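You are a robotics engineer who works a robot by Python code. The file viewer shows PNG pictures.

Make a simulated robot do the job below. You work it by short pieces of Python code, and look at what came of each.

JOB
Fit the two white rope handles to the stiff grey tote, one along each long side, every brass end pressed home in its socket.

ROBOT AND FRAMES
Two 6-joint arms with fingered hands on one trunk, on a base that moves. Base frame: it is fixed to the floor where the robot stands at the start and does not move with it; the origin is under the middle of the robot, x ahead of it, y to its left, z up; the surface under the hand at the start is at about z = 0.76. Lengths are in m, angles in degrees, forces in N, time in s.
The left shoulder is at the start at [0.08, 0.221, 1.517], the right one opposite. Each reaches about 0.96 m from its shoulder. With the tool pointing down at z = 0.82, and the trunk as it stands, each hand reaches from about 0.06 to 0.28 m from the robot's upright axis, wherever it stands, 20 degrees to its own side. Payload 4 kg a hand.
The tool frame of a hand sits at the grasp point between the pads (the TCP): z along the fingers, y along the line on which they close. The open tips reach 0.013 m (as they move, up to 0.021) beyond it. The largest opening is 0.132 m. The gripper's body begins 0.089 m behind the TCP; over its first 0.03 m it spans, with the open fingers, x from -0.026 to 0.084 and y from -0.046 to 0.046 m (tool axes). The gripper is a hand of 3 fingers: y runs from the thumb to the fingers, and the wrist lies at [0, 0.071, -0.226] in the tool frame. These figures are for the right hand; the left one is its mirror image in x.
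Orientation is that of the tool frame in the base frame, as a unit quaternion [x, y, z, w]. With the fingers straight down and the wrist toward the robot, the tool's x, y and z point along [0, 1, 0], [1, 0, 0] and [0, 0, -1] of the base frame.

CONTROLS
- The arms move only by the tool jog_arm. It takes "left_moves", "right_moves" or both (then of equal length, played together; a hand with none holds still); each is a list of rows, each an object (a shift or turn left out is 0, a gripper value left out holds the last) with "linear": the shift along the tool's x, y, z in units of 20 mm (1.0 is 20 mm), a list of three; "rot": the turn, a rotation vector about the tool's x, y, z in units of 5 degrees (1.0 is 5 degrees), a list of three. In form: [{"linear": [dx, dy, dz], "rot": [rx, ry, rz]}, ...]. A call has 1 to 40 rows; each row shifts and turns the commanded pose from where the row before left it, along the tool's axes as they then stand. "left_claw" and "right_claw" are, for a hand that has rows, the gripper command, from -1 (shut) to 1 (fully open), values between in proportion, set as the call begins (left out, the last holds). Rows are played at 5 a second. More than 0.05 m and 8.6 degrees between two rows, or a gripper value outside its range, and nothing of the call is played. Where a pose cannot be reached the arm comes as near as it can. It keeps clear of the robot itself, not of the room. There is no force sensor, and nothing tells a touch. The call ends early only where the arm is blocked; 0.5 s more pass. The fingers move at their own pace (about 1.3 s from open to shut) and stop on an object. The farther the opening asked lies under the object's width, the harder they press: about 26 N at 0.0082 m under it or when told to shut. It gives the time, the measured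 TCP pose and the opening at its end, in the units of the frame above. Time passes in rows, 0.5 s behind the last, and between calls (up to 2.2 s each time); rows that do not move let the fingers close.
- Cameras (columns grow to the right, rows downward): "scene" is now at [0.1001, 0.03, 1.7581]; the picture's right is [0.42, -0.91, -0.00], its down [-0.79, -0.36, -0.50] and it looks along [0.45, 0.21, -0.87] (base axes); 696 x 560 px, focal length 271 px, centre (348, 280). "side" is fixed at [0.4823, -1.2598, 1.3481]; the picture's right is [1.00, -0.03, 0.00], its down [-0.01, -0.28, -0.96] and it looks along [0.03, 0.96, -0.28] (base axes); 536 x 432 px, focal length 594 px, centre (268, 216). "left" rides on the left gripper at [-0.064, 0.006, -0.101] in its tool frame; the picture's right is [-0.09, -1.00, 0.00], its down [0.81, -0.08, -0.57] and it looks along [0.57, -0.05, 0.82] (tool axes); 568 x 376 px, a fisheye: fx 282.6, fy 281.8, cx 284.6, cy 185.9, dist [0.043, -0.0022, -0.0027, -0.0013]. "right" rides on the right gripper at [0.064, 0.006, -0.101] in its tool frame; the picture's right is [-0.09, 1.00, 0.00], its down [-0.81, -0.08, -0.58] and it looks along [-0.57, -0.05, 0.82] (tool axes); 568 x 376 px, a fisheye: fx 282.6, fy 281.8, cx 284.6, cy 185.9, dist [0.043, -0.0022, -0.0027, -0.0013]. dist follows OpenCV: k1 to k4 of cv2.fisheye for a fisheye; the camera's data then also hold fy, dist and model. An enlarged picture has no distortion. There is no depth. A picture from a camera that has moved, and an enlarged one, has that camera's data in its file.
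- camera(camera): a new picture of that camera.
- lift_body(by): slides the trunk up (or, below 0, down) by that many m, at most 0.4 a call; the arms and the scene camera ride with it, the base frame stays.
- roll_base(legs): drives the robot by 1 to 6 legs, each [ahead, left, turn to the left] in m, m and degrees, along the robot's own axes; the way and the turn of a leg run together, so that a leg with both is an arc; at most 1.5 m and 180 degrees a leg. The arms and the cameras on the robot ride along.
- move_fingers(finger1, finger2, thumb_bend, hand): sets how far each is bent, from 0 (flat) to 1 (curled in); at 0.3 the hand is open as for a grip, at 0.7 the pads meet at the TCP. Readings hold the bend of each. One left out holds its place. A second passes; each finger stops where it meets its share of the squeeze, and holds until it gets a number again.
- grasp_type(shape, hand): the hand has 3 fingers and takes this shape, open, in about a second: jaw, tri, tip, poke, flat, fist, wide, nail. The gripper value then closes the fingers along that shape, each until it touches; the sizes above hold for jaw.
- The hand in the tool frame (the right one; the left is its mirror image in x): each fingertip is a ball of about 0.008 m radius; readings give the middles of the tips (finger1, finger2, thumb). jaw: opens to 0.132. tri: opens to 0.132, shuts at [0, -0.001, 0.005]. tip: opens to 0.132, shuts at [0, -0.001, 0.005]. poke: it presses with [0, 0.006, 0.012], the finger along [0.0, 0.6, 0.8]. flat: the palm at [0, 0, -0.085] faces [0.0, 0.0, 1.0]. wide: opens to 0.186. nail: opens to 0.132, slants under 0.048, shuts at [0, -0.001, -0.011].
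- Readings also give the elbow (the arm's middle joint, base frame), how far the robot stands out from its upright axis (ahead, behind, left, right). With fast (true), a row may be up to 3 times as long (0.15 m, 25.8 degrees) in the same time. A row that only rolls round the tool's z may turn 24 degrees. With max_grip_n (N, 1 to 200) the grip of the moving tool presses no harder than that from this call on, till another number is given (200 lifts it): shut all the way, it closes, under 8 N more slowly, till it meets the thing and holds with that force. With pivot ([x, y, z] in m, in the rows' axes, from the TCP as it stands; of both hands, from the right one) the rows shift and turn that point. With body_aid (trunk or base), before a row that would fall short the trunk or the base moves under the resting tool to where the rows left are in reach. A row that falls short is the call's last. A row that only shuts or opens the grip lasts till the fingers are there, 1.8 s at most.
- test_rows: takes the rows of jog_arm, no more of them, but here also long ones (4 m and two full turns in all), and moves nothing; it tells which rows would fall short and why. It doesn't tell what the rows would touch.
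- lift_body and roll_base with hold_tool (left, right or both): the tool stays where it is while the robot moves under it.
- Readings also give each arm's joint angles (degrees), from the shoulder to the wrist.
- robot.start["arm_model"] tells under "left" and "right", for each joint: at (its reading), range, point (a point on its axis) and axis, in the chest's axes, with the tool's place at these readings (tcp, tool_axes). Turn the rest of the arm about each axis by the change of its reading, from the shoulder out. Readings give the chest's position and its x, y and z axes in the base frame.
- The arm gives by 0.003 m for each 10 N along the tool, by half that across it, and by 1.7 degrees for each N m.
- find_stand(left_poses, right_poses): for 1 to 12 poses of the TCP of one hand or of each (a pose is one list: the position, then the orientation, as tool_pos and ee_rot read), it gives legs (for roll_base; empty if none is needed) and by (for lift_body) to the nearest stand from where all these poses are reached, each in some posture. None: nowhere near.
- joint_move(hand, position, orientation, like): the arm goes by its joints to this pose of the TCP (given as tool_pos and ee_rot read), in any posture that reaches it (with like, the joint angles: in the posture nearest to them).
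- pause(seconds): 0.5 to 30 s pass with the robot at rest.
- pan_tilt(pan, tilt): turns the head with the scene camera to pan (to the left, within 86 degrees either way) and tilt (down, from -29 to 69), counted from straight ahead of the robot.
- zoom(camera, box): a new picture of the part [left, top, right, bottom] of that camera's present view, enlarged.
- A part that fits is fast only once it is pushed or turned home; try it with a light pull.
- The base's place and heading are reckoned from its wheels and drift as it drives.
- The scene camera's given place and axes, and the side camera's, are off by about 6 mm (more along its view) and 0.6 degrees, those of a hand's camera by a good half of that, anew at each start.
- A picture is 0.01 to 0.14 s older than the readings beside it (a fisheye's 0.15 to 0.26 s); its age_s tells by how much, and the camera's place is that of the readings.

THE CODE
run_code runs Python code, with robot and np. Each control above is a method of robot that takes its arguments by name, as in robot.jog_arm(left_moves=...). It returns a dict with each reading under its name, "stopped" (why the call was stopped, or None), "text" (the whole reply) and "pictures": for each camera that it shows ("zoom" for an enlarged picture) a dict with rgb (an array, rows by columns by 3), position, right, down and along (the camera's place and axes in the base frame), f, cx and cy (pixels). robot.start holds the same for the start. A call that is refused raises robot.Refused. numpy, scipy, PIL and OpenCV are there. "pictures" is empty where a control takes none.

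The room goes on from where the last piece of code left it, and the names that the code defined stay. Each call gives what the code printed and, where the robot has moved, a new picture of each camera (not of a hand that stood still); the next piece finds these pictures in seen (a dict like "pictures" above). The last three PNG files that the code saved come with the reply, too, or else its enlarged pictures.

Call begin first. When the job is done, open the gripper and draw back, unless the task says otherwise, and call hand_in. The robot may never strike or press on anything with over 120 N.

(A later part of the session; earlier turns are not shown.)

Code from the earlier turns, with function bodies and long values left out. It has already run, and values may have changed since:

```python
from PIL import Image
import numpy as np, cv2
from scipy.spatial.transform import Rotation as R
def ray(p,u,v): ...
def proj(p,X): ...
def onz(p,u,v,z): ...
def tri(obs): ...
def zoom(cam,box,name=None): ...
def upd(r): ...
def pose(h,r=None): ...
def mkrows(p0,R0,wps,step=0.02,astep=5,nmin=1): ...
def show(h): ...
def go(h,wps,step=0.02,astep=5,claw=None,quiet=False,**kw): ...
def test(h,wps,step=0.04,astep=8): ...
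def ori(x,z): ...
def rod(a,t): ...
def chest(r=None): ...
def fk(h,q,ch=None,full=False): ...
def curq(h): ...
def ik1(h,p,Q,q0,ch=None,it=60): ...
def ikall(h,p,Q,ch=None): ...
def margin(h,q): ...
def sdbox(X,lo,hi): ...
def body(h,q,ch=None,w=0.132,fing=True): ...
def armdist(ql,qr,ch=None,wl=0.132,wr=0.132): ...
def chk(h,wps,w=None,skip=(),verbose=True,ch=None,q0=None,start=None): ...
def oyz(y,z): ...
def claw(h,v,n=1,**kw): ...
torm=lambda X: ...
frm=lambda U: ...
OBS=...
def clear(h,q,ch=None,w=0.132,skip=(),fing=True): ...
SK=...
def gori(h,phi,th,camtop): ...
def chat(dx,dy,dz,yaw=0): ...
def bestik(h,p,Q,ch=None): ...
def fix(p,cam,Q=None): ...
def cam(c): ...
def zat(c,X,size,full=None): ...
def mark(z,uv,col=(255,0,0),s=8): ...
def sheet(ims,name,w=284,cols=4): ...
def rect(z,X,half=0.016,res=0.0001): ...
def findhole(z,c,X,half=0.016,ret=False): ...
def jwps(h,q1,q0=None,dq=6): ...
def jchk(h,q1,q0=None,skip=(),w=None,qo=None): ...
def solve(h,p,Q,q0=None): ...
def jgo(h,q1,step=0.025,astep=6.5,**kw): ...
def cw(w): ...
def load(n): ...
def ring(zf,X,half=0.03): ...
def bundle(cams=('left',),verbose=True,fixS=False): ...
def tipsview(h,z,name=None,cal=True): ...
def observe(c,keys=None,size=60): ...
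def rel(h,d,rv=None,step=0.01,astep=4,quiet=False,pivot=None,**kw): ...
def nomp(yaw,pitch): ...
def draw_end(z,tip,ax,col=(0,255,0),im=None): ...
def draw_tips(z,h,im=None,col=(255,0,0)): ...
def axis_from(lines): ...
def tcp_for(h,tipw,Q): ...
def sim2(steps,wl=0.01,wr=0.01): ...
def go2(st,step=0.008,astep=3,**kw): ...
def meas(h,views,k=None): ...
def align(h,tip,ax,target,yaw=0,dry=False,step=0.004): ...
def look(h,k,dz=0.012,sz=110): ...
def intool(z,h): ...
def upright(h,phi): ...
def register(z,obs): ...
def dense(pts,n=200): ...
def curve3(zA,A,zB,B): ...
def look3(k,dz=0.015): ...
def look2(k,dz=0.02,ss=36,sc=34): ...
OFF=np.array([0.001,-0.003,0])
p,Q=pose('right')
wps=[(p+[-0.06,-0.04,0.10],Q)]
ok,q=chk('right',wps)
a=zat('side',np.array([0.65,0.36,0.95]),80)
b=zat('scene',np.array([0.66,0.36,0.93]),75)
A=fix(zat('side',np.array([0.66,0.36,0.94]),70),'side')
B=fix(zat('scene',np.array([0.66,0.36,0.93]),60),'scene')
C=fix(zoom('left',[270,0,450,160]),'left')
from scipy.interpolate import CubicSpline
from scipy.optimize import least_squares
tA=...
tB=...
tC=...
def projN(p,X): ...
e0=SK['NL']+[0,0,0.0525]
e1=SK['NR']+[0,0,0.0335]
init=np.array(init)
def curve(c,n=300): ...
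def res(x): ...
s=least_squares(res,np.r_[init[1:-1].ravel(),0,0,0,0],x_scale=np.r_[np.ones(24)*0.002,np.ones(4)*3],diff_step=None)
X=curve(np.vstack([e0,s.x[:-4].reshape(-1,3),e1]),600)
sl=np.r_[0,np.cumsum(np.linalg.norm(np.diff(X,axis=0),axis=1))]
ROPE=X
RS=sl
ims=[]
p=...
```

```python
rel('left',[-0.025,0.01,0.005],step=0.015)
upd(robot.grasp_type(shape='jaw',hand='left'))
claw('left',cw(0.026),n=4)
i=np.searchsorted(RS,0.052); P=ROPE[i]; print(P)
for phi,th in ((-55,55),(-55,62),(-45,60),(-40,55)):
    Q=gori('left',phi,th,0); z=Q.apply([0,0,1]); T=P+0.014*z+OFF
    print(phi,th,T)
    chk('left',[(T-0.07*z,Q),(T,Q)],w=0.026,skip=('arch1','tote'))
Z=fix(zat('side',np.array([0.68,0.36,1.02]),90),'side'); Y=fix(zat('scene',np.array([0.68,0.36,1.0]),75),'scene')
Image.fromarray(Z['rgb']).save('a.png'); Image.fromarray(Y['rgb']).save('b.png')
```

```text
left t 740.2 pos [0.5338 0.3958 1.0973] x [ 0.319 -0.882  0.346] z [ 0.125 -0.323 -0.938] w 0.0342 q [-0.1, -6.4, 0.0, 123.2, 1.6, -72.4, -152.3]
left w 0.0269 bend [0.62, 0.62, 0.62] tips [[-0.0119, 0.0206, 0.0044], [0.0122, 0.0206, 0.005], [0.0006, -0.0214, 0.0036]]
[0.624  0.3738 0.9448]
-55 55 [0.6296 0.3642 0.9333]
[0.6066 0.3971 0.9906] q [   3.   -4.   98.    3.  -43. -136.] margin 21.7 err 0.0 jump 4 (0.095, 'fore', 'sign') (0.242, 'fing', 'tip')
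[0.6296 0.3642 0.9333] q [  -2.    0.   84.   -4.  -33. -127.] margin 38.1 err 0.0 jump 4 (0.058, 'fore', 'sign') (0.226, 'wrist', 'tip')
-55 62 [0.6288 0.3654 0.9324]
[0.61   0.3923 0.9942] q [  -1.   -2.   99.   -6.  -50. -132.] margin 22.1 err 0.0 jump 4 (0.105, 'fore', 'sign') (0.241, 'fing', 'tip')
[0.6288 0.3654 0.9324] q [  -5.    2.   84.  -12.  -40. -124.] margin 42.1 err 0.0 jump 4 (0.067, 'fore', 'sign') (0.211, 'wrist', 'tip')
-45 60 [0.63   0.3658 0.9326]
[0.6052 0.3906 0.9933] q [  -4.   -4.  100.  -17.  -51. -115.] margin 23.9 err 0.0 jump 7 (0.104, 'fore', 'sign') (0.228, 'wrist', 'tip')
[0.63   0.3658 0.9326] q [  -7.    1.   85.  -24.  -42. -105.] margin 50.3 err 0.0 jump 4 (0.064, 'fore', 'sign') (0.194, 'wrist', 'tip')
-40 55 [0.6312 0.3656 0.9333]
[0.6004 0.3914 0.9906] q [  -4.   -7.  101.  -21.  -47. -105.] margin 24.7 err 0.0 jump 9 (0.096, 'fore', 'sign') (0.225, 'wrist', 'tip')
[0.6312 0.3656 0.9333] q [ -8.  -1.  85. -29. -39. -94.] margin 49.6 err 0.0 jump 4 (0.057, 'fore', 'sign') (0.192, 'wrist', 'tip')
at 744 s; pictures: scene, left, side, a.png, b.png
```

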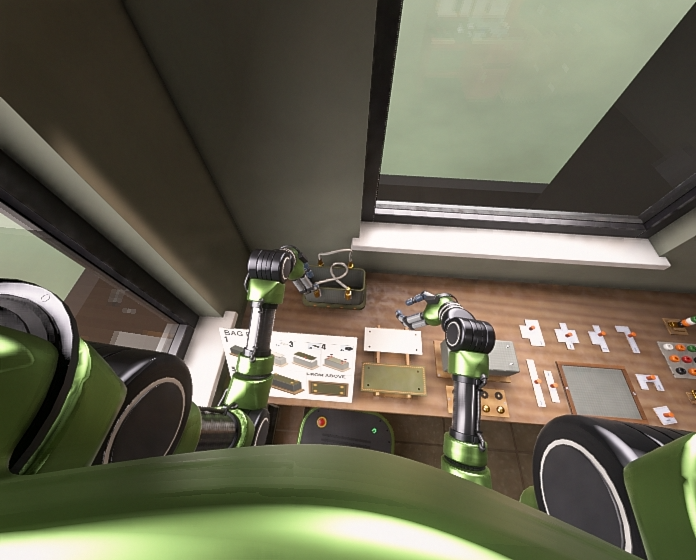

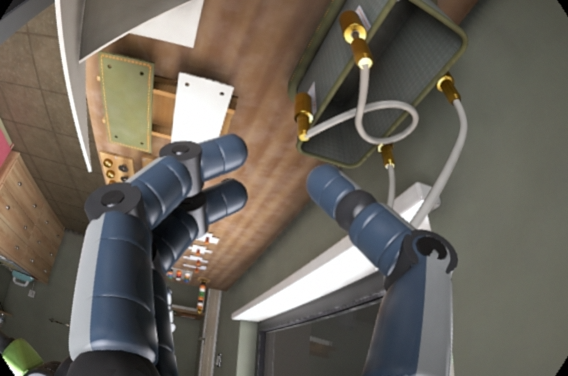

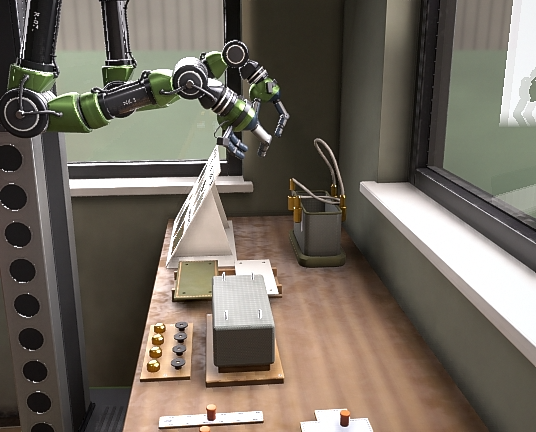

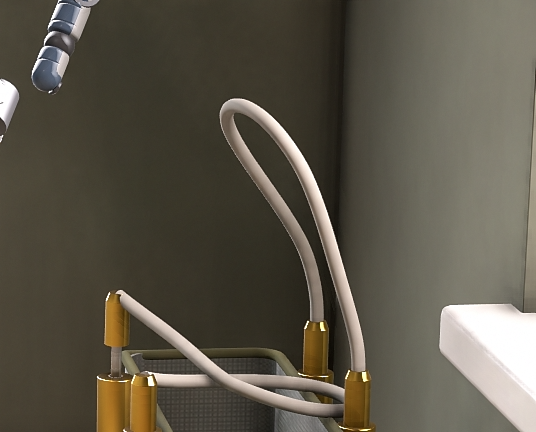

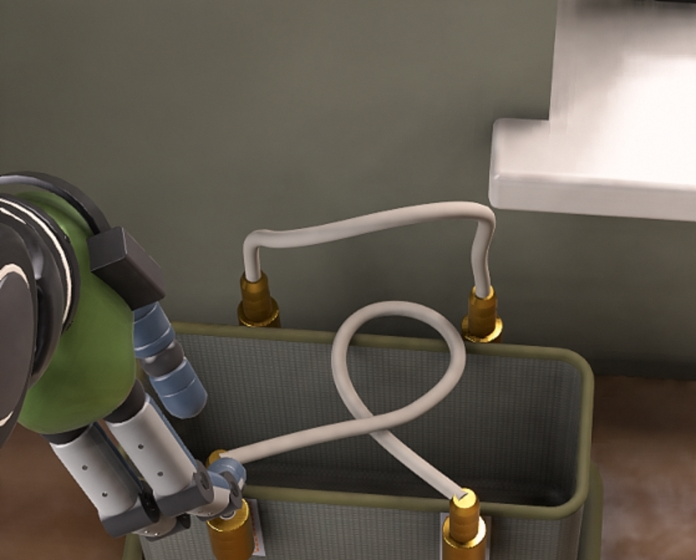

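```python
ARCH=curve(np.array([(0.7193,0.423,0.944),(0.712,0.423,0.975),(0.685,0.42,1.02),(0.657,0.41,1.066),(0.661,0.37,1.087),(0.685,0.32,1.075),(0.71,0.30,1.02),(0.729,0.302,0.944)]),80)
def hclear(h,q,w,pts):
    L=body(h,q,None,w,True); X=np.array([l[1] for l in L]); rr=np.array([l[2] for l in L])
    D=np.linalg.norm(X[:,None]-pts[None],axis=2).min(1)-rr; i=D.argmin(); return round(float(D[i]),3),L[i][0]
NLS=np.array([SK['NL']+[0,0,z] for z in np.linspace(0,0.053,12)])
i=np.searchsorted(RS,0.06); P=ROPE[i]; t=ROPE[i+3]-ROPE[i-3]; t/=np.linalg.norm(t); print(P,t)
for th,roll in ((70,0),(75,15),(80,20),(85,25),(90,30)):
    Q=R.from_rotvec(np.radians(-roll)*t)*gori('left',-56,th,0)
    if Q.apply([0,0,1])[0]<gori('left',-56,th,0).apply([0,0,1])[0]: Q=R.from_rotvec(np.radians(roll)*t)*gori('left',-56,th,0)
    z=Q.apply([0,0,1]); T=P-0.002*z+OFF
    ok,q=chk('left',[(T-0.06*z,Q),(T,Q)],w=0.026,skip=('arch1',),verbose=False)
    print(th,roll,ok,z.round(2),q.round(0),round(margin('left',q)),clear('left',q,None,0.026,('arch1',)),hclear('left',q,0.026,ARCH),hclear('left',q,0.026,NLS))
    for yaw,pit in ((30,20),(60,30)):
        ax=np.cross(t,[0,0,1.]); ax/=np.linalg.norm(ax); D=R.from_euler('z',yaw,degrees=True)*R.from_rotvec(np.radians(pit)*ax)
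        T2=e0+OFF+D.apply(T-e0-OFF); Q2=D*Q
        ok,q2=chk('left',[(T2,Q2)],w=0.009,q0=q,start=(T,Q),verbose=False)
        print('    ',yaw,pit,ok,T2.round(3),q2.round(0),round(margin('left',q2)),clear('left',q2,None,0.009,('arch1',)),hclear('left',q2,0.009,ARCH),hclear('left',q2,0.009,NLS))
```

```text
[0.6283 0.3672 0.9423] [ 0.5152 -0.806  -0.2913]
70 0 True [ 0.19 -0.28 -0.94] [  -8.    5.   85.  -18.  -49. -124.] 48 (0.013, 'tip', 'tote') (0.007, 'palm') (0.04, 'fing')
     30 20 True [0.65  0.386 0.964] [ -9.  -1.  88. -39. -47. -75.] 59 (0.031, 'tip', 'tote') (0.033, 'palm') (0.037, 'fing')
     60 30 True [0.654 0.416 0.975] [-17.   1.  83. -60. -68. -34.] 47 (0.04, 'tip', 'tote') (0.033, 'tip') (0.036, 'fing')
75 15 True [ 0.33 -0.1  -0.94] [ -14.    1.   87.  -38.  -42. -115.] 57 (0.009, 'tip', 'tote') (0.021, 'palm') (0.041, 'fing')
     30 20 True [0.65  0.385 0.964] [-16.   0.  85. -60. -54. -66.] 61 (0.029, 'tip', 'tote') (0.03, 'palm') (0.039, 'fing')
     60 30 True [0.654 0.415 0.975] [-22.   7.  75. -69. -81. -36.] 34 (0.038, 'tip', 'tote') (0.035, 'tip') (0.038, 'fing')
80 20 True [ 0.36  0.01 -0.93] [ -17.    1.   85.  -48.  -44. -110.] 62 (0.009, 'tip', 'tote') (0.027, 'palm') (0.041, 'tip')
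     30 20 True [0.65  0.385 0.965] [-19.   3.  82. -65. -60. -67.] 55 (0.029, 'tip', 'tote') (0.027, 'palm') (0.041, 'fing')
     60 30 True [0.655 0.415 0.975] [-23.  11.  70. -70. -86. -40.] 29 (0.038, 'tip', 'tote') (0.035, 'tip') (0.04, 'fing')
85 25 True [ 0.39  0.12 -0.91] [ -21.    2.   83.  -59.  -46. -105.] 64 (0.008, 'tip', 'tote') (0.035, 'palm') (0.04, 'tip')
     30 20 True [0.65  0.385 0.965] [-22.   5.  78. -69. -66. -67.] 49 (0.029, 'tip', 'tote') (0.025, 'palm') (0.043, 'fing')
     60 30 True [0.655 0.415 0.975] [-24.  15.  64. -72. -91. -43.] 24 (0.038, 'tip', 'tote') (0.031, 'palm') (0.042, 'fing')
90 30 True [ 0.42  0.23 -0.88] [ -24.    3.   79.  -68.  -50. -100.] 65 (0.007, 'tip', 'tote') (0.042, 'palm') (0.039, 'tip')
     30 20 True [0.65  0.385 0.965] [-24.   9.  73. -74. -72. -68.] 43 (0.029, 'tip', 'tote') (0.025, 'palm') (0.045, 'fing')
     60 30 True [0.655 0.415 0.975] [-24.  20.  56. -73. -96. -44.] 19 (0.038, 'tip', 'tote') (0.024, 'palm') (0.044, 'fing')
at 744 s; pictures: none, as the robot has not moved
```

```python
th,roll=80,20
Q=R.from_rotvec(np.radians(-roll)*t)*gori('left',-56,th,0)
if Q.apply([0,0,1])[0]<gori('left',-56,th,0).apply([0,0,1])[0]: Q=R.from_rotvec(np.radians(roll)*t)*gori('left',-56,th,0)
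z=Q.apply([0,0,1]); T=P-0.002*z+OFF; QP=Q; TP=T; tP=t
wps=[(T-0.12*z+[-0.015,0,0],Q),(T-0.06*z,Q),(T-0.025*z,Q)]
ok,q=chk('left',wps,skip=('arch1',)); print(ok)
if ok:
    go('left',wps,step=0.012)
    a=fix(zat('side',P,50),'side'); b=fix(zat('scene',P,45),'scene'); c=fix(zoom('left',[200,60,380,240]),'left')
    sheet([a['rgb'],b['rgb'],c['rgb']],'s',520,3)
```

```text
[0.5701 0.3634 1.056 ] q [ -20.   -7.  113.  -40.  -60. -124.] margin 23.9 err 0.0 jump 9 (0.13, 'fing', 'sign') (0.168, 'wrist', 'fing')
[0.6068 0.3638 1.0001] q [ -18.   -3.   99.  -43.  -51. -118.] margin 37.5 err 0.0 jump 4 (0.067, 'tip', 'tote') (0.145, 'wrist', 'tip')
[0.6195 0.364  0.9675] q [ -17.   -1.   91.  -46.  -47. -114.] margin 51.9 err 0.0 jump 4 (0.033, 'tip', 'tote') (0.136, 'wrist', 'tip')
True
left t 748.1 pos [0.6184 0.3636 0.9675] x [ 0.415 -0.897  0.15 ] z [ 0.355  0.009 -0.935] w 0.0268 q [-17.7, -0.7, 0.0, 91.1, -45.7, -47.1, -113.7]
at 748 s; pictures: scene, left, side, s.png
```

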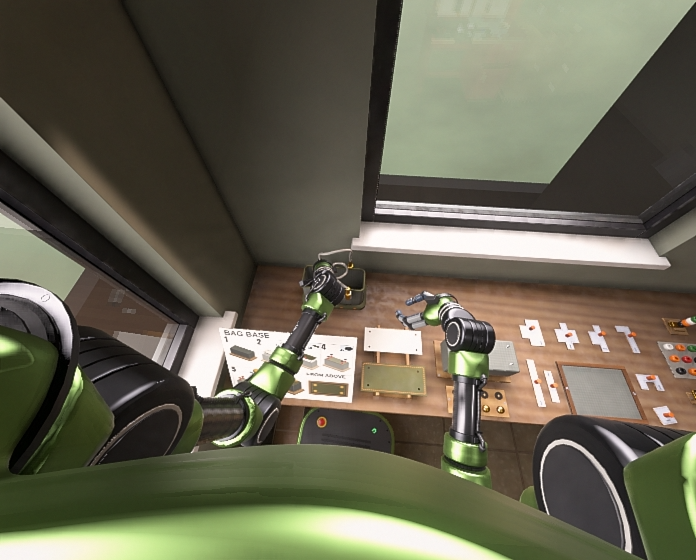

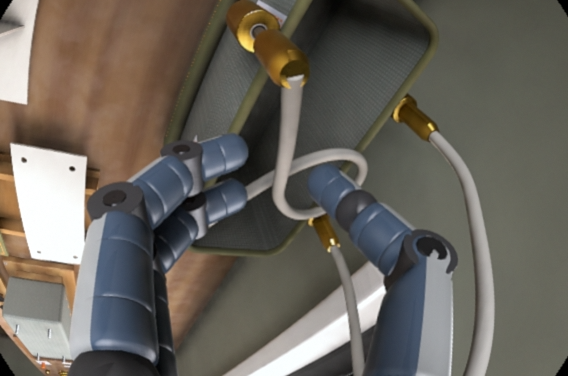

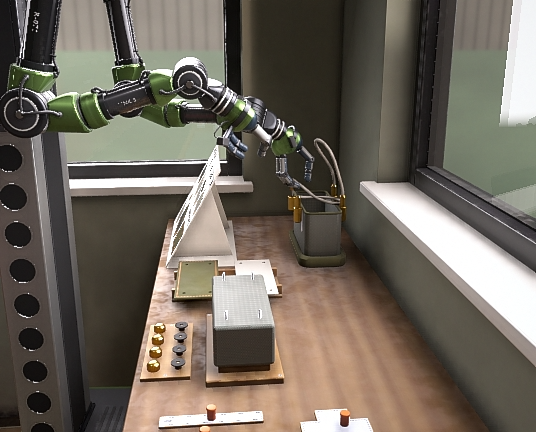

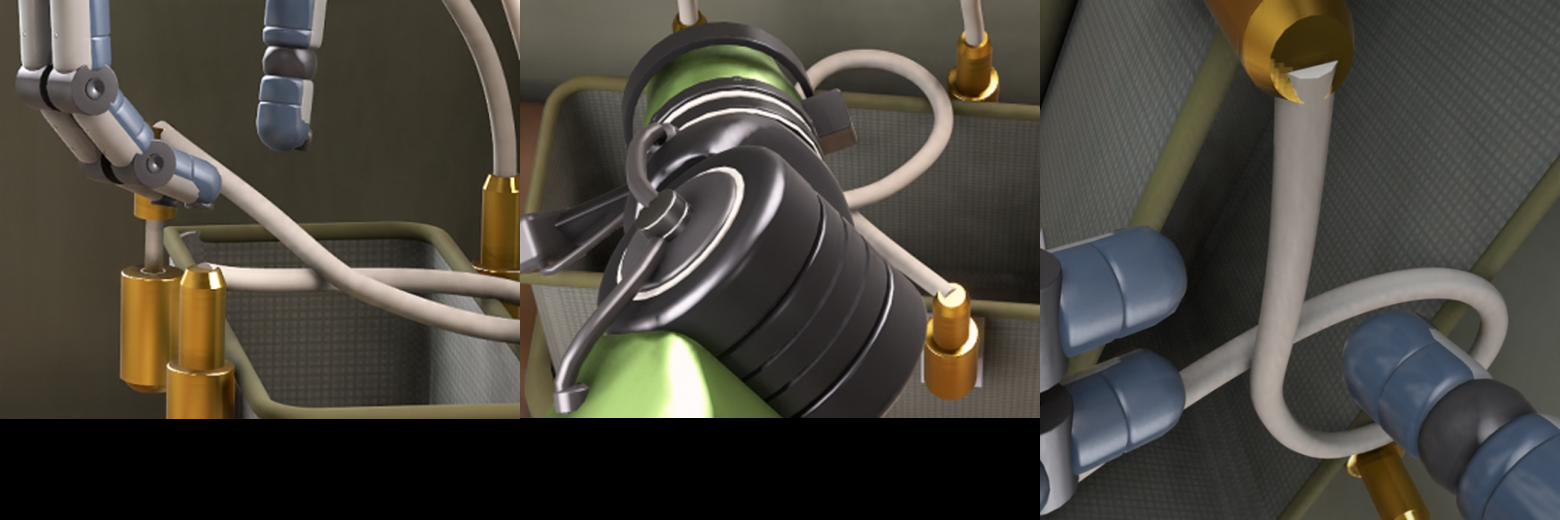

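```python
rel('left',0.027*z,step=0.006)
a=fix(zat('side',P,44),'side'); c=fix(zoom('left',[200,80,380,260]),'left')
claw('left',-1,n=3,max_grip_n=4)
a2=fix(zat('side',P,44),'side'); c2=fix(zoom('left',[200,80,380,260]),'left')
sheet([a['rgb'],c['rgb'],a2['rgb'],c2['rgb']],'s',480,2)
```

```text
left t 749.5 pos [0.6278 0.3627 0.9422] x [ 0.415 -0.897  0.15 ] z [ 0.355  0.009 -0.935] w 0.0268 q [-17.2, 1.4, 0.0, 84.5, -48.7, -43.7, -109.6]
left w 0.0002 bend [0.71, 0.69, 0.7] tips [[-0.0127, 0.0028, 0.0053], [0.0125, 0.0105, 0.0056], [-0.0001, -0.0085, 0.0051]]
at 751 s; pictures: scene, left, side, s.png
```

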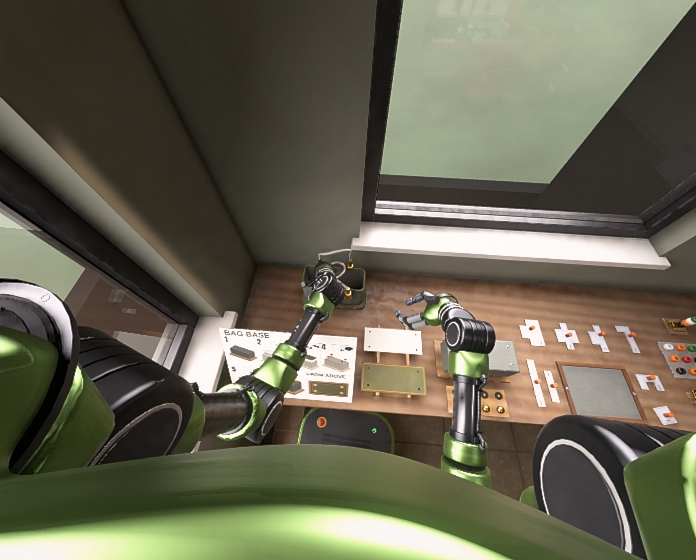

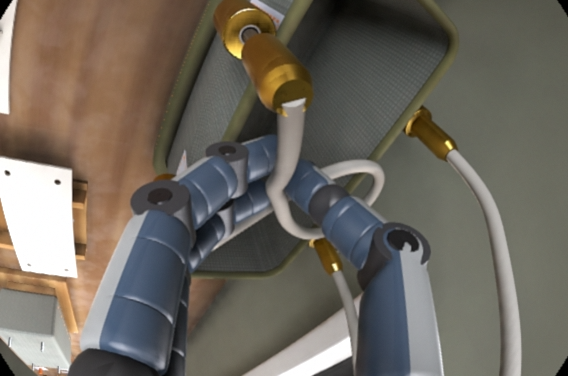

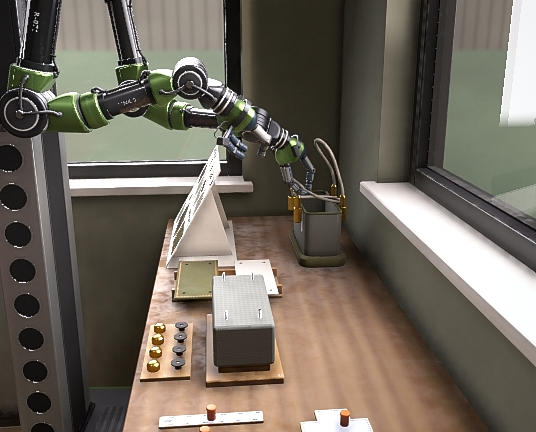

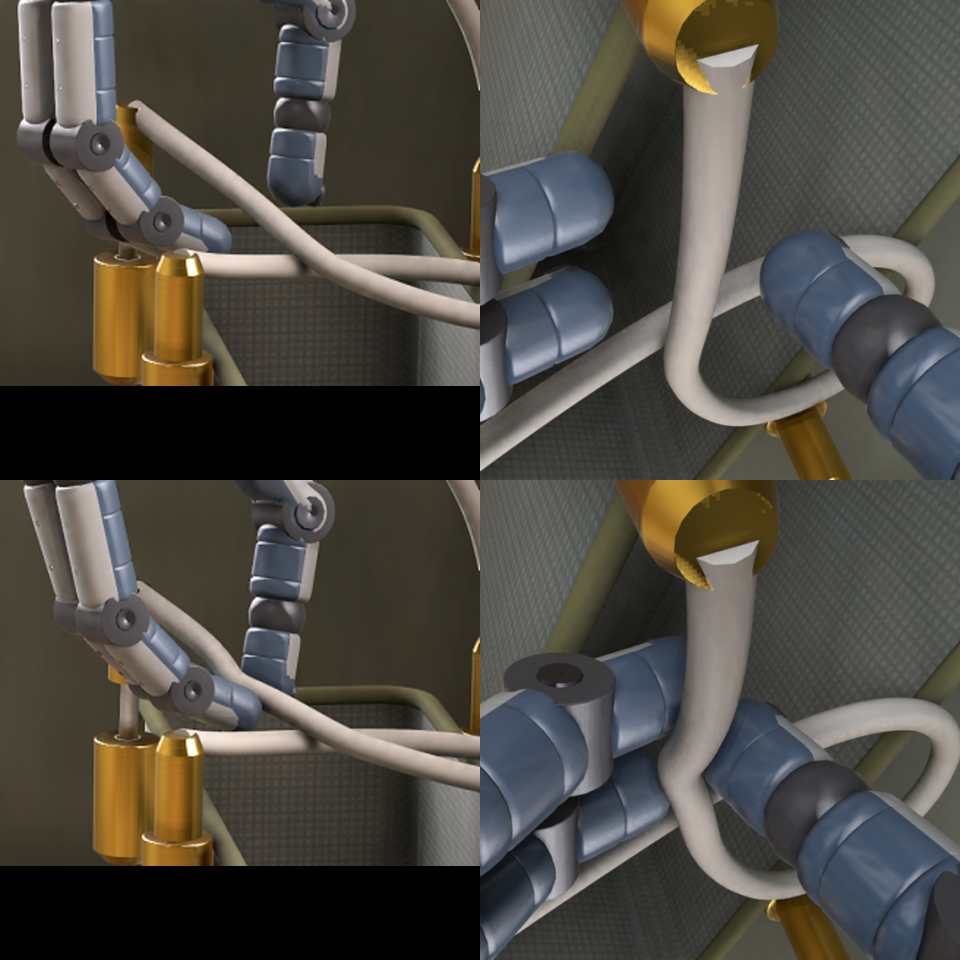

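```python
PV=e0+OFF
p0,Q0=pose('left'); P0s,Q0s=p0,Q0
ax=np.cross(tP,[0,0,1.]); ax/=np.linalg.norm(ax)
def swing(yaw,pit,shrink=0.002):
    D=R.from_euler('z',yaw,degrees=True)*R.from_rotvec(np.radians(pit)*ax)
    v=D.apply(P0s-PV); v*=1-shrink/np.linalg.norm(v)
    return (PV+v,D*Q0s)
def lookrope():
    a=fix(zat('side',np.array([0.66,0.37,0.98]),90),'side'); b=fix(zat('scene',np.array([0.67,0.36,0.95]),75),'scene')
    Image.fromarray(a['rgb']).save('a.png'); Image.fromarray(b['rgb']).save('b.png'); return a,b
wps=[swing(0,10),swing(5,20),swing(15,25),swing(25,25)]
ok,q=chk('left',wps,skip=('arch1',)); print(ok,hclear('left',q,0.009,ARCH))
if ok: go('left',wps,step=0.005,astep=3); lookrope()
```

```text
[0.6279 0.3621 0.9526] q [ -14.   -2.   89.  -45.  -36. -106.] margin 58.2 err 0.0 jump 3 (0.014, 'tip', 'tote') (0.141, 'wrist', 'tip')
[0.6325 0.3643 0.9628] q [-13.  -4.  90. -50. -33. -91.] margin 57.1 err 0.0 jump 5 (0.023, 'tip', 'tote') (0.162, 'wrist', 'tip')
[0.6399 0.3714 0.9679] q [-15.  -4.  88. -61. -40. -73.] margin 57.5 err 0.0 jump 7 (0.03, 'tip', 'tote') (0.16, 'wrist', 'tip')
[0.646  0.3795 0.9679] q [-18.  -1.  86. -66. -52. -65.] margin 59.4 err 0.0 jump 4 (0.033, 'tip', 'tote') (0.138, 'wrist', 'tip')
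True (0.035, 'palm')
left t 754.9 pos [0.6462 0.3808 0.9681] x [ 0.621 -0.554  0.554] z [ 0.641 -0.047 -0.766] w 0.0002 q [-17.8, -1.2, 0.0, 85.4, -66.2, -51.3, -63.9]
at 755 s; pictures: scene, left, side, a.png, b.png
```

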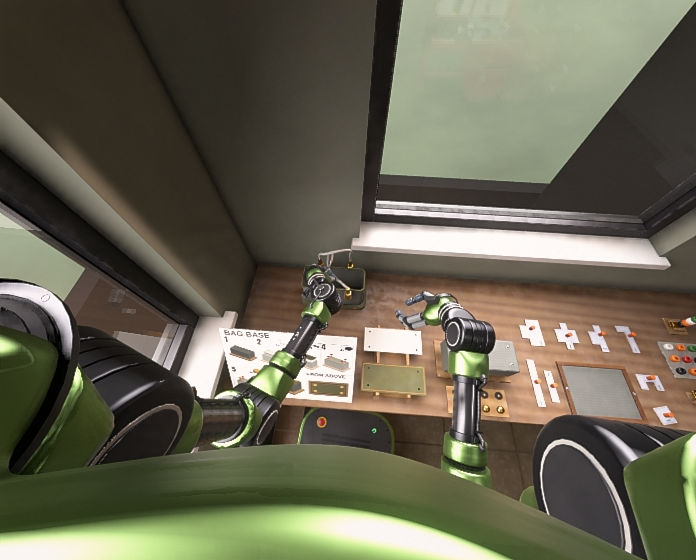

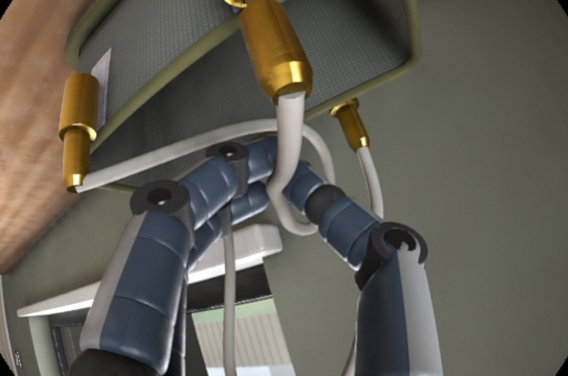

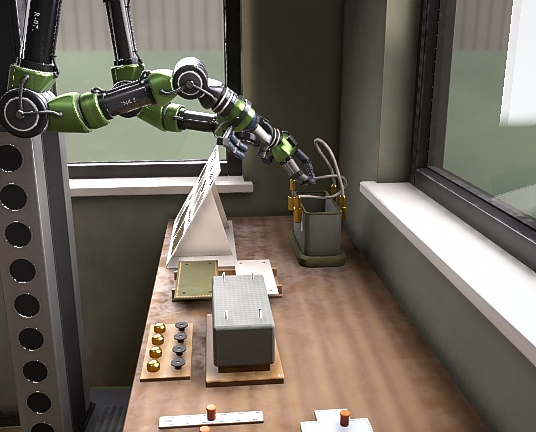

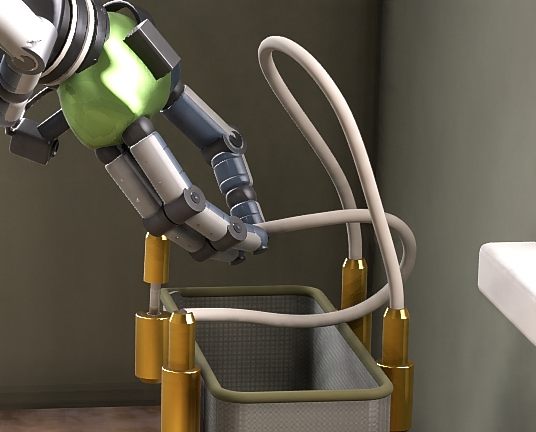

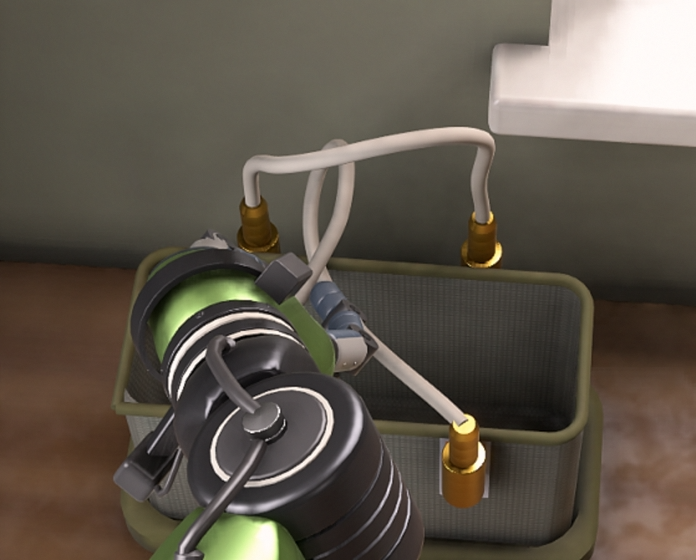

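```python
wps=[swing(32,28),swing(40,30)]
ok,q=chk('left',wps,skip=('arch1',)); print(ok,hclear('left',q,0.009,ARCH))
if ok: go('left',wps,step=0.005,astep=3)
a1,b1=lookrope()
claw('left',cw(0.005),n=6)
a2,b2=lookrope()
sheet([a1['rgb'],b1['rgb'],a2['rgb'],b2['rgb']],'s',600,2)
```

```text
[0.6491 0.3859 0.9709] q [-19.   0.  84. -69. -58. -57.] margin 56.9 err 0.0 jump 4 (0.034, 'tip', 'tote') (0.128, 'wrist', 'tip')
[0.6517 0.3936 0.9729] q [-21.   2.  81. -71. -66. -50.] margin 48.9 err 0.0 jump 4 (0.036, 'tip', 'tote') (0.114, 'wrist', 'tip')
True (0.038, 'fing')
left t 756.6 pos [0.6514 0.3931 0.971 ] x [ 0.698 -0.362  0.618] z [ 0.688  0.101 -0.719] w 0.0002 q [-21.0, 2.5, 0.0, 80.1, -71.2, -65.8, -49.6]
left w 0.0058 bend [0.68, 0.69, 0.68] tips [[-0.0113, 0.0103, 0.0053], [0.0122, 0.0098, 0.0051], [0.0, -0.0105, 0.0035]]
at 759 s; pictures: scene, left, side, a.png, b.png, s.png
```

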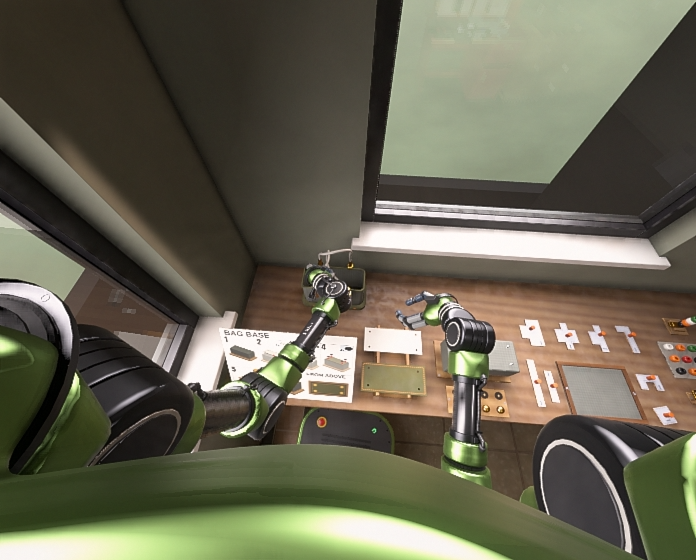

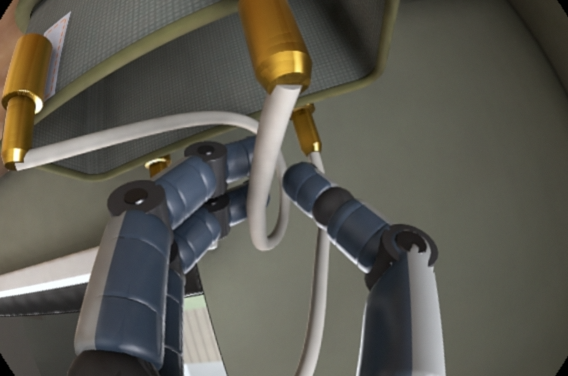

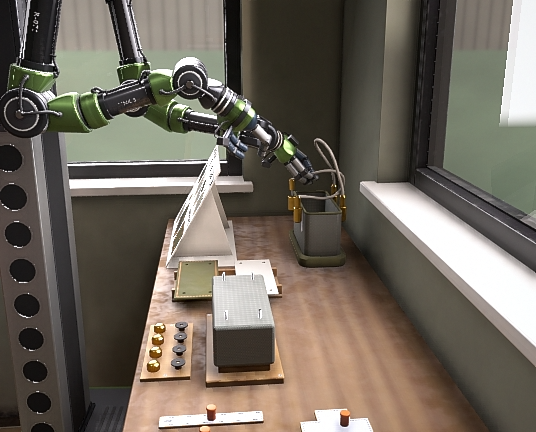

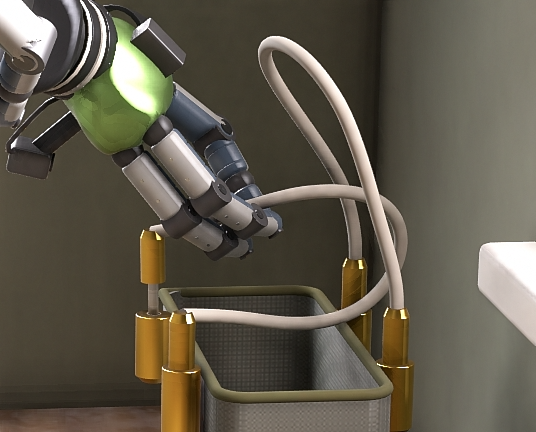

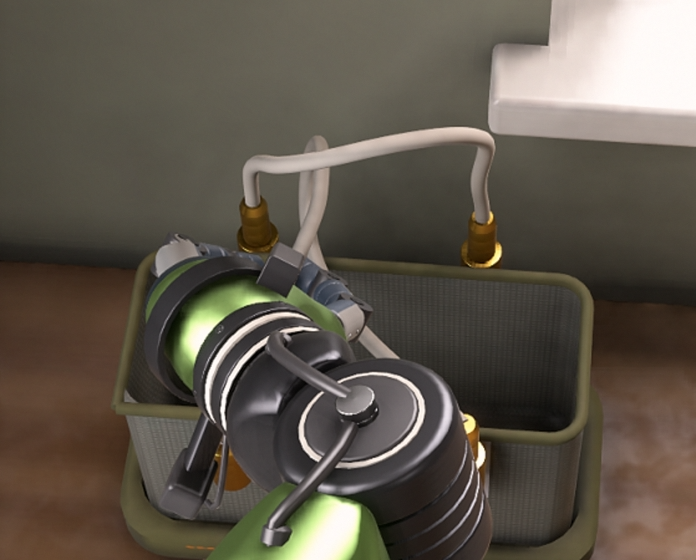

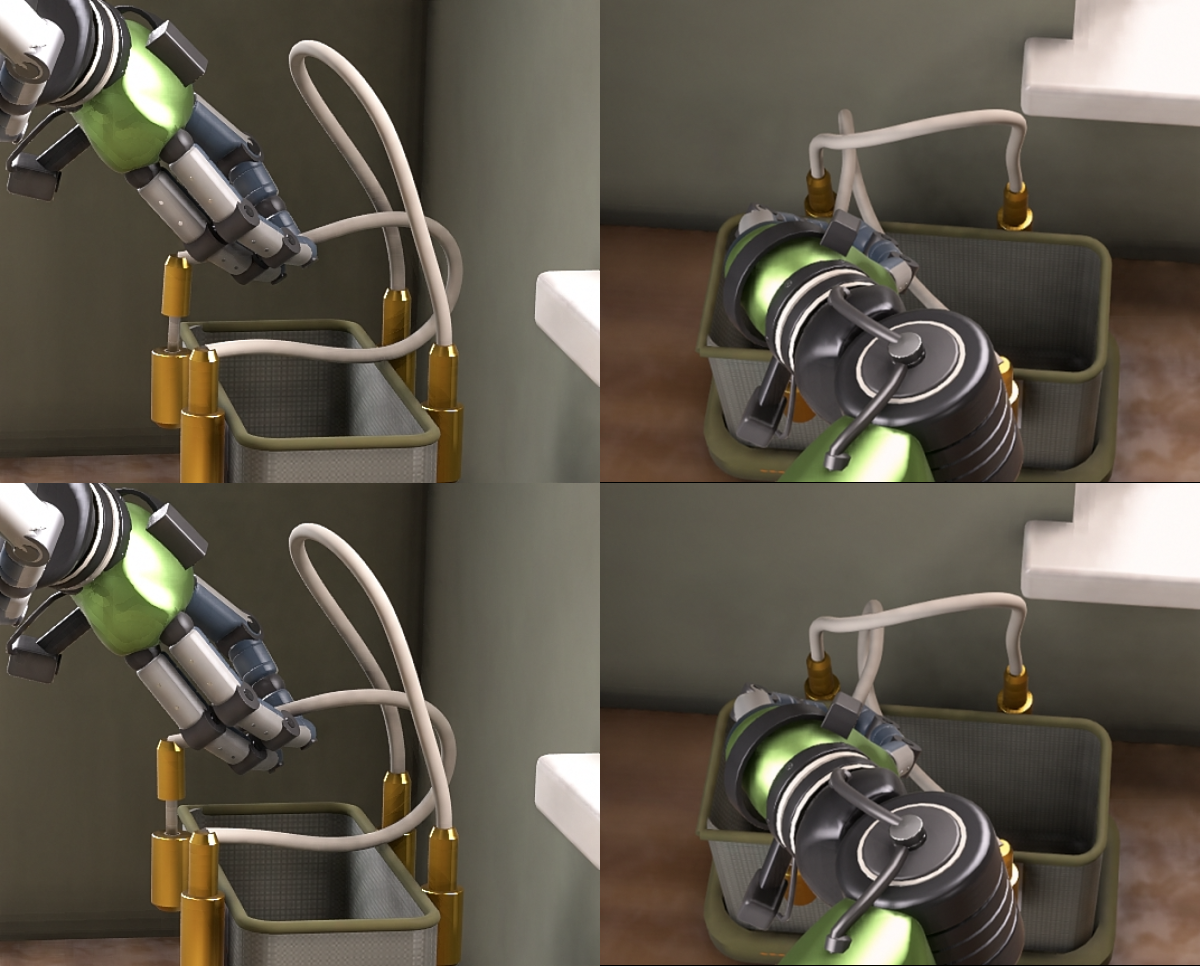

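```python
def sph(az,el,r): 
    return PV+r*np.array([np.cos(np.radians(az))*np.cos(np.radians(el)),np.sin(np.radians(az))*np.cos(np.radians(el)),np.sin(np.radians(el))])
Q1=swing(0,20)[1]
wps=[swing(20,28),swing(0,22),(sph(-62,3,0.08),Q1),(sph(-64,8,0.10),R.from_euler('z',-5,degrees=True)*Q1)]
q=None;st=None
for wp in wps:
    ok,q=chk('left',[wp],skip=('arch1',),q0=q,start=st); st=wp; print('   ',ok,hclear('left',q,0.006,ARCH),hclear('left',q,0.006,NLS))
go('left',wps,step=0.005,astep=3); _=lookrope()
```

```text
[0.6428 0.3756 0.9709] q [-16.  -4.  88. -66. -44. -64.] margin 54.4 err 0.0 jump 6 (0.035, 'tip', 'tote') (0.124, 'wrist', 'tip')
    True (0.037, 'fing') (0.04, 'fing')
[0.6284 0.3614 0.9648] q [-10.  -6.  91. -42. -26. -99.] margin 56.0 err 0.0001 jump 10 (0.029, 'tip', 'tote') (0.162, 'wrist', 'tip')
    True (0.035, 'palm') (0.04, 'fing')
[0.6341 0.3399 0.967 ] q [-14.  -4.  90. -46. -31. -97.] margin 56.4 err 0.0 jump 2 (0.03, 'tip', 'tote') (0.161, 'wrist', 'tip')
    True (0.031, 'palm') (0.048, 'cam')
[0.64   0.3215 0.9768] q [ -14.   -3.   90.  -38.  -29. -106.] margin 56.5 err 0.0 jump 5 (0.037, 'tip', 'tote') (0.156, 'wrist', 'tip')
    True (0.024, 'palm') (0.05, 'cam')
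left t 763.9 pos [0.641  0.3232 0.978 ] x [ 0.293 -0.831  0.473] z [ 0.498 -0.29  -0.817] w 0.0052 q [-14.4, -2.4, 0.0, 90.3, -38.8, -29.2, -105.1]
at 764 s; pictures: scene, left, side, a.png, b.png
```

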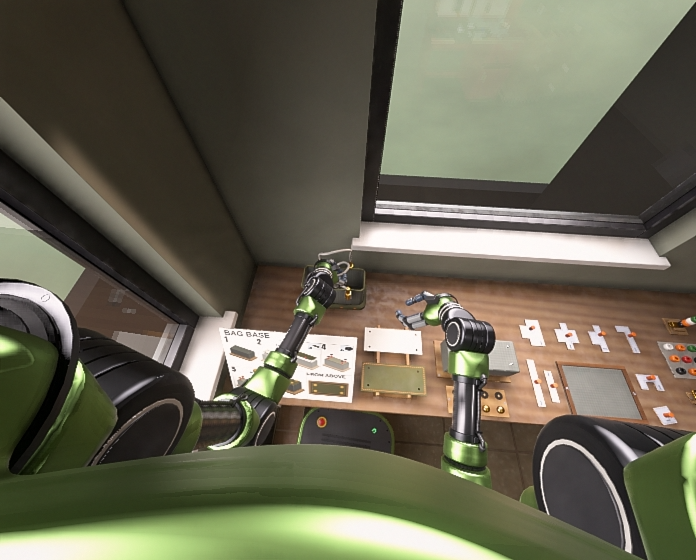

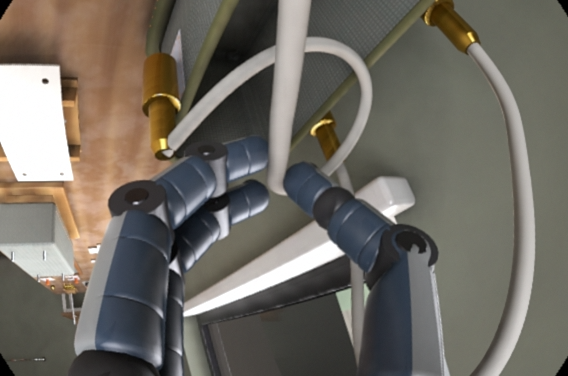

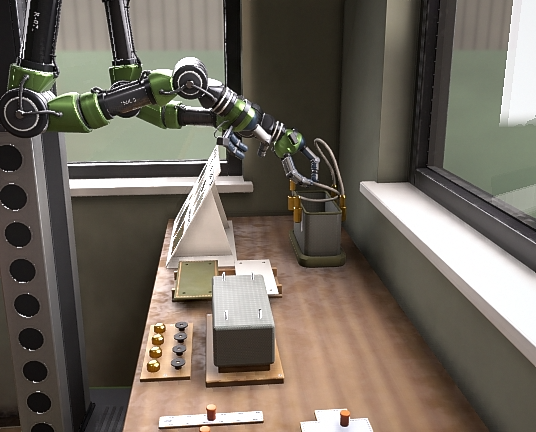

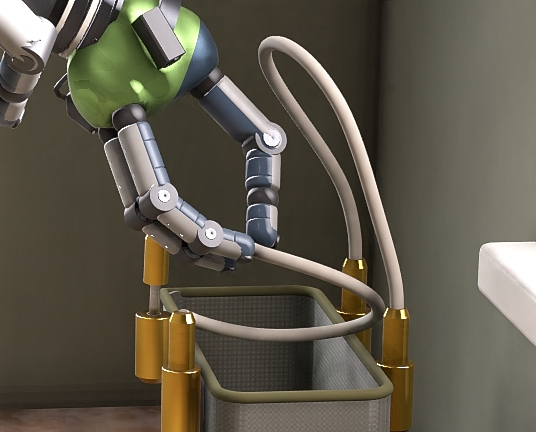

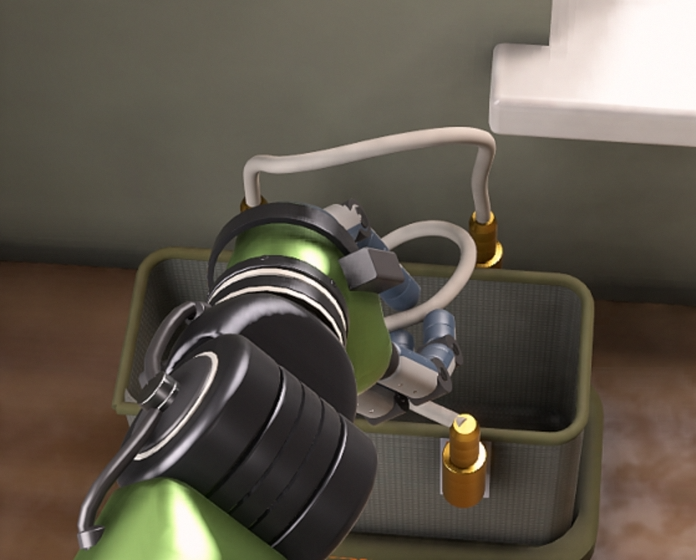

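```python
p,Qc=pose('left'); Qe=gori('left',-62,58,0)
def mid(Qa,Qb,t): return Qa*R.from_rotvec((Qa.inv()*Qb).as_rotvec()*t)
wps=[(sph(-68,22,0.099),mid(Qc,Qe,0.35)),(sph(-73,36,0.097),mid(Qc,Qe,0.7)),(sph(-78,50,0.095),Qe)]
q=None;st=None
for wp in wps:
    ok,q=chk('left',[wp],skip=('arch1',),q0=q,start=st); st=wp; print('   ',ok,hclear('left',q,0.006,ARCH),hclear('left',q,0.006,NLS))
go('left',wps,step=0.005,astep=3); _=lookrope()
```

```text
[0.631  0.3254 0.9999] q [ -12.   -3.   96.  -21.  -37. -121.] margin 50.5 err 0.0 jump 10 (0.054, 'tip', 'tote') (0.165, 'wrist', 'tip')
    True (0.018, 'palm') (0.074, 'cam')
[0.6195 0.3354 1.0199] q [  -8.   -2.  101.   -8.  -45. -131.] margin 41.4 err 0.0 jump 7 (0.076, 'tip', 'tote') (0.194, 'wrist', 'tip')
    True (0.018, 'fing') (0.081, 'tip')
[0.6093 0.3508 1.0356] q [  -3.   -1.  104.    1.  -53. -137.] margin 35.0 err 0.0 jump 5 (0.095, 'tip', 'tote') (0.223, 'fing', 'tip')
    True (0.018, 'fing') (0.079, 'tip')
left t 767.7 pos [0.6091 0.3505 1.0346] x [ 0.392 -0.749  0.535] z [ 0.251 -0.473 -0.845] w 0.0052 q [-3.2, -1.6, 0.0, 103.9, 1.3, -52.4, -137.3]
at 768 s; pictures: scene, left, side, a.png, b.png
```

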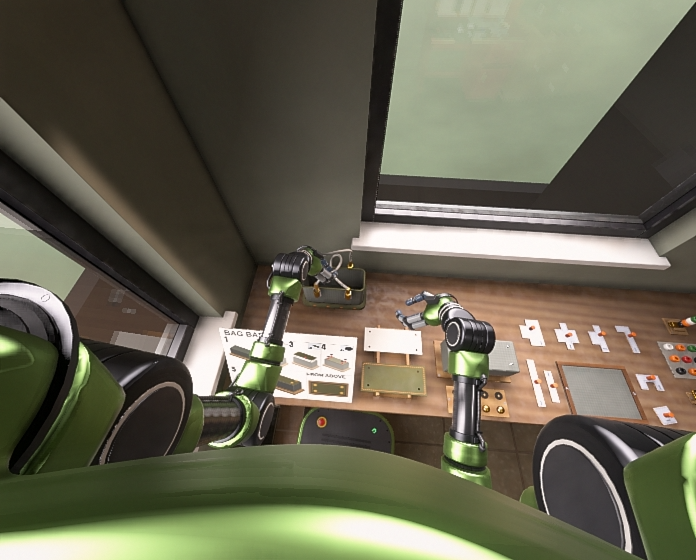

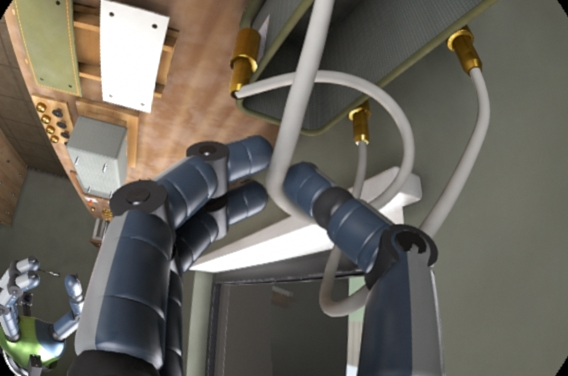

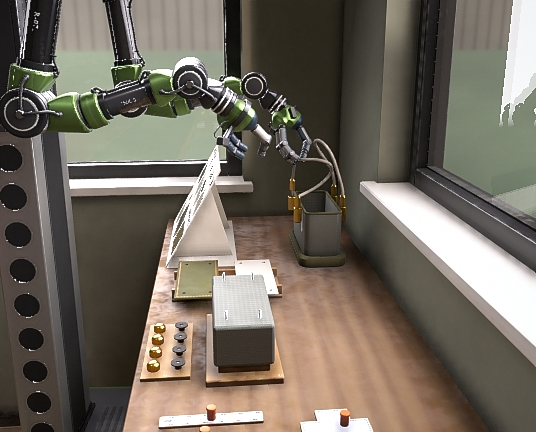

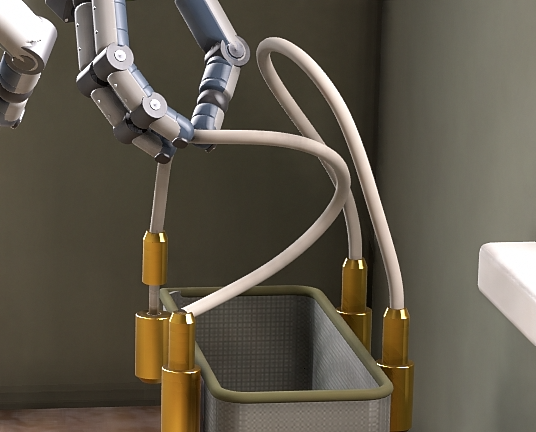

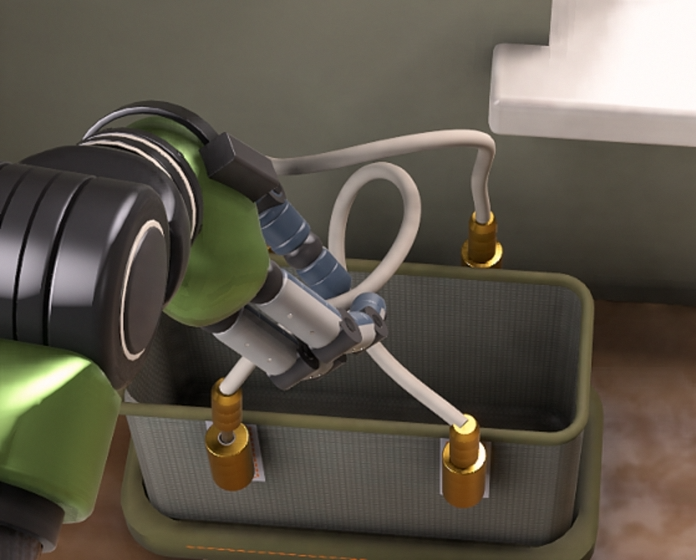

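```python
p,Qc=pose('left'); Qe=gori('left',-55,50,0)
wps=[(sph(-80,65,0.092),mid(Qc,Qe,0.5)),(sph(-85,80,0.089),Qe),(sph(-90,90,0.087),Qe)]
q=None;st=None
for wp in wps:
    ok,q=chk('left',[wp],skip=('arch1',),q0=q,start=st); st=wp; print('   ',ok,hclear('left',q,0.006,ARCH),hclear('left',q,0.006,NLS))
go('left',wps,step=0.005,astep=3); upd(robot.pause(seconds=1.5)); _=lookrope()
```

```text
[0.6033 0.3722 1.0462] q [   1.   -4.  107.    4.  -51. -137.] margin 34.8 err 0.0 jump 2 (0.108, 'tip', 'tote') (0.238, 'fing', 'tip')
    True (0.027, 'fing') (0.075, 'tip')
[0.5979 0.3951 1.0505] q [   5.   -7.  109.    8.  -49. -137.] margin 35.0 err 0.0 jump 2 (0.116, 'tip', 'tote') (0.255, 'fing', 'tip')
    True (0.037, 'fing') (0.071, 'tip')
[0.5966 0.4105 1.0498] q [   8.   -7.  109.   11.  -49. -140.] margin 31.6 err 0.0 jump 3 (0.118, 'tip', 'tote') (0.278, 'fing', 'tip')
    True (0.045, 'fing') (0.068, 'tip')
left t 771.3 pos [0.5969 0.4115 1.0513] x [ 0.443 -0.627  0.64 ] z [ 0.365 -0.526 -0.768] w 0.0038 q [7.4, -6.4, 0.0, 108.6, 10.4, -49.3, -140.1]
at 777 s; pictures: scene, left, side, a.png, b.png
```

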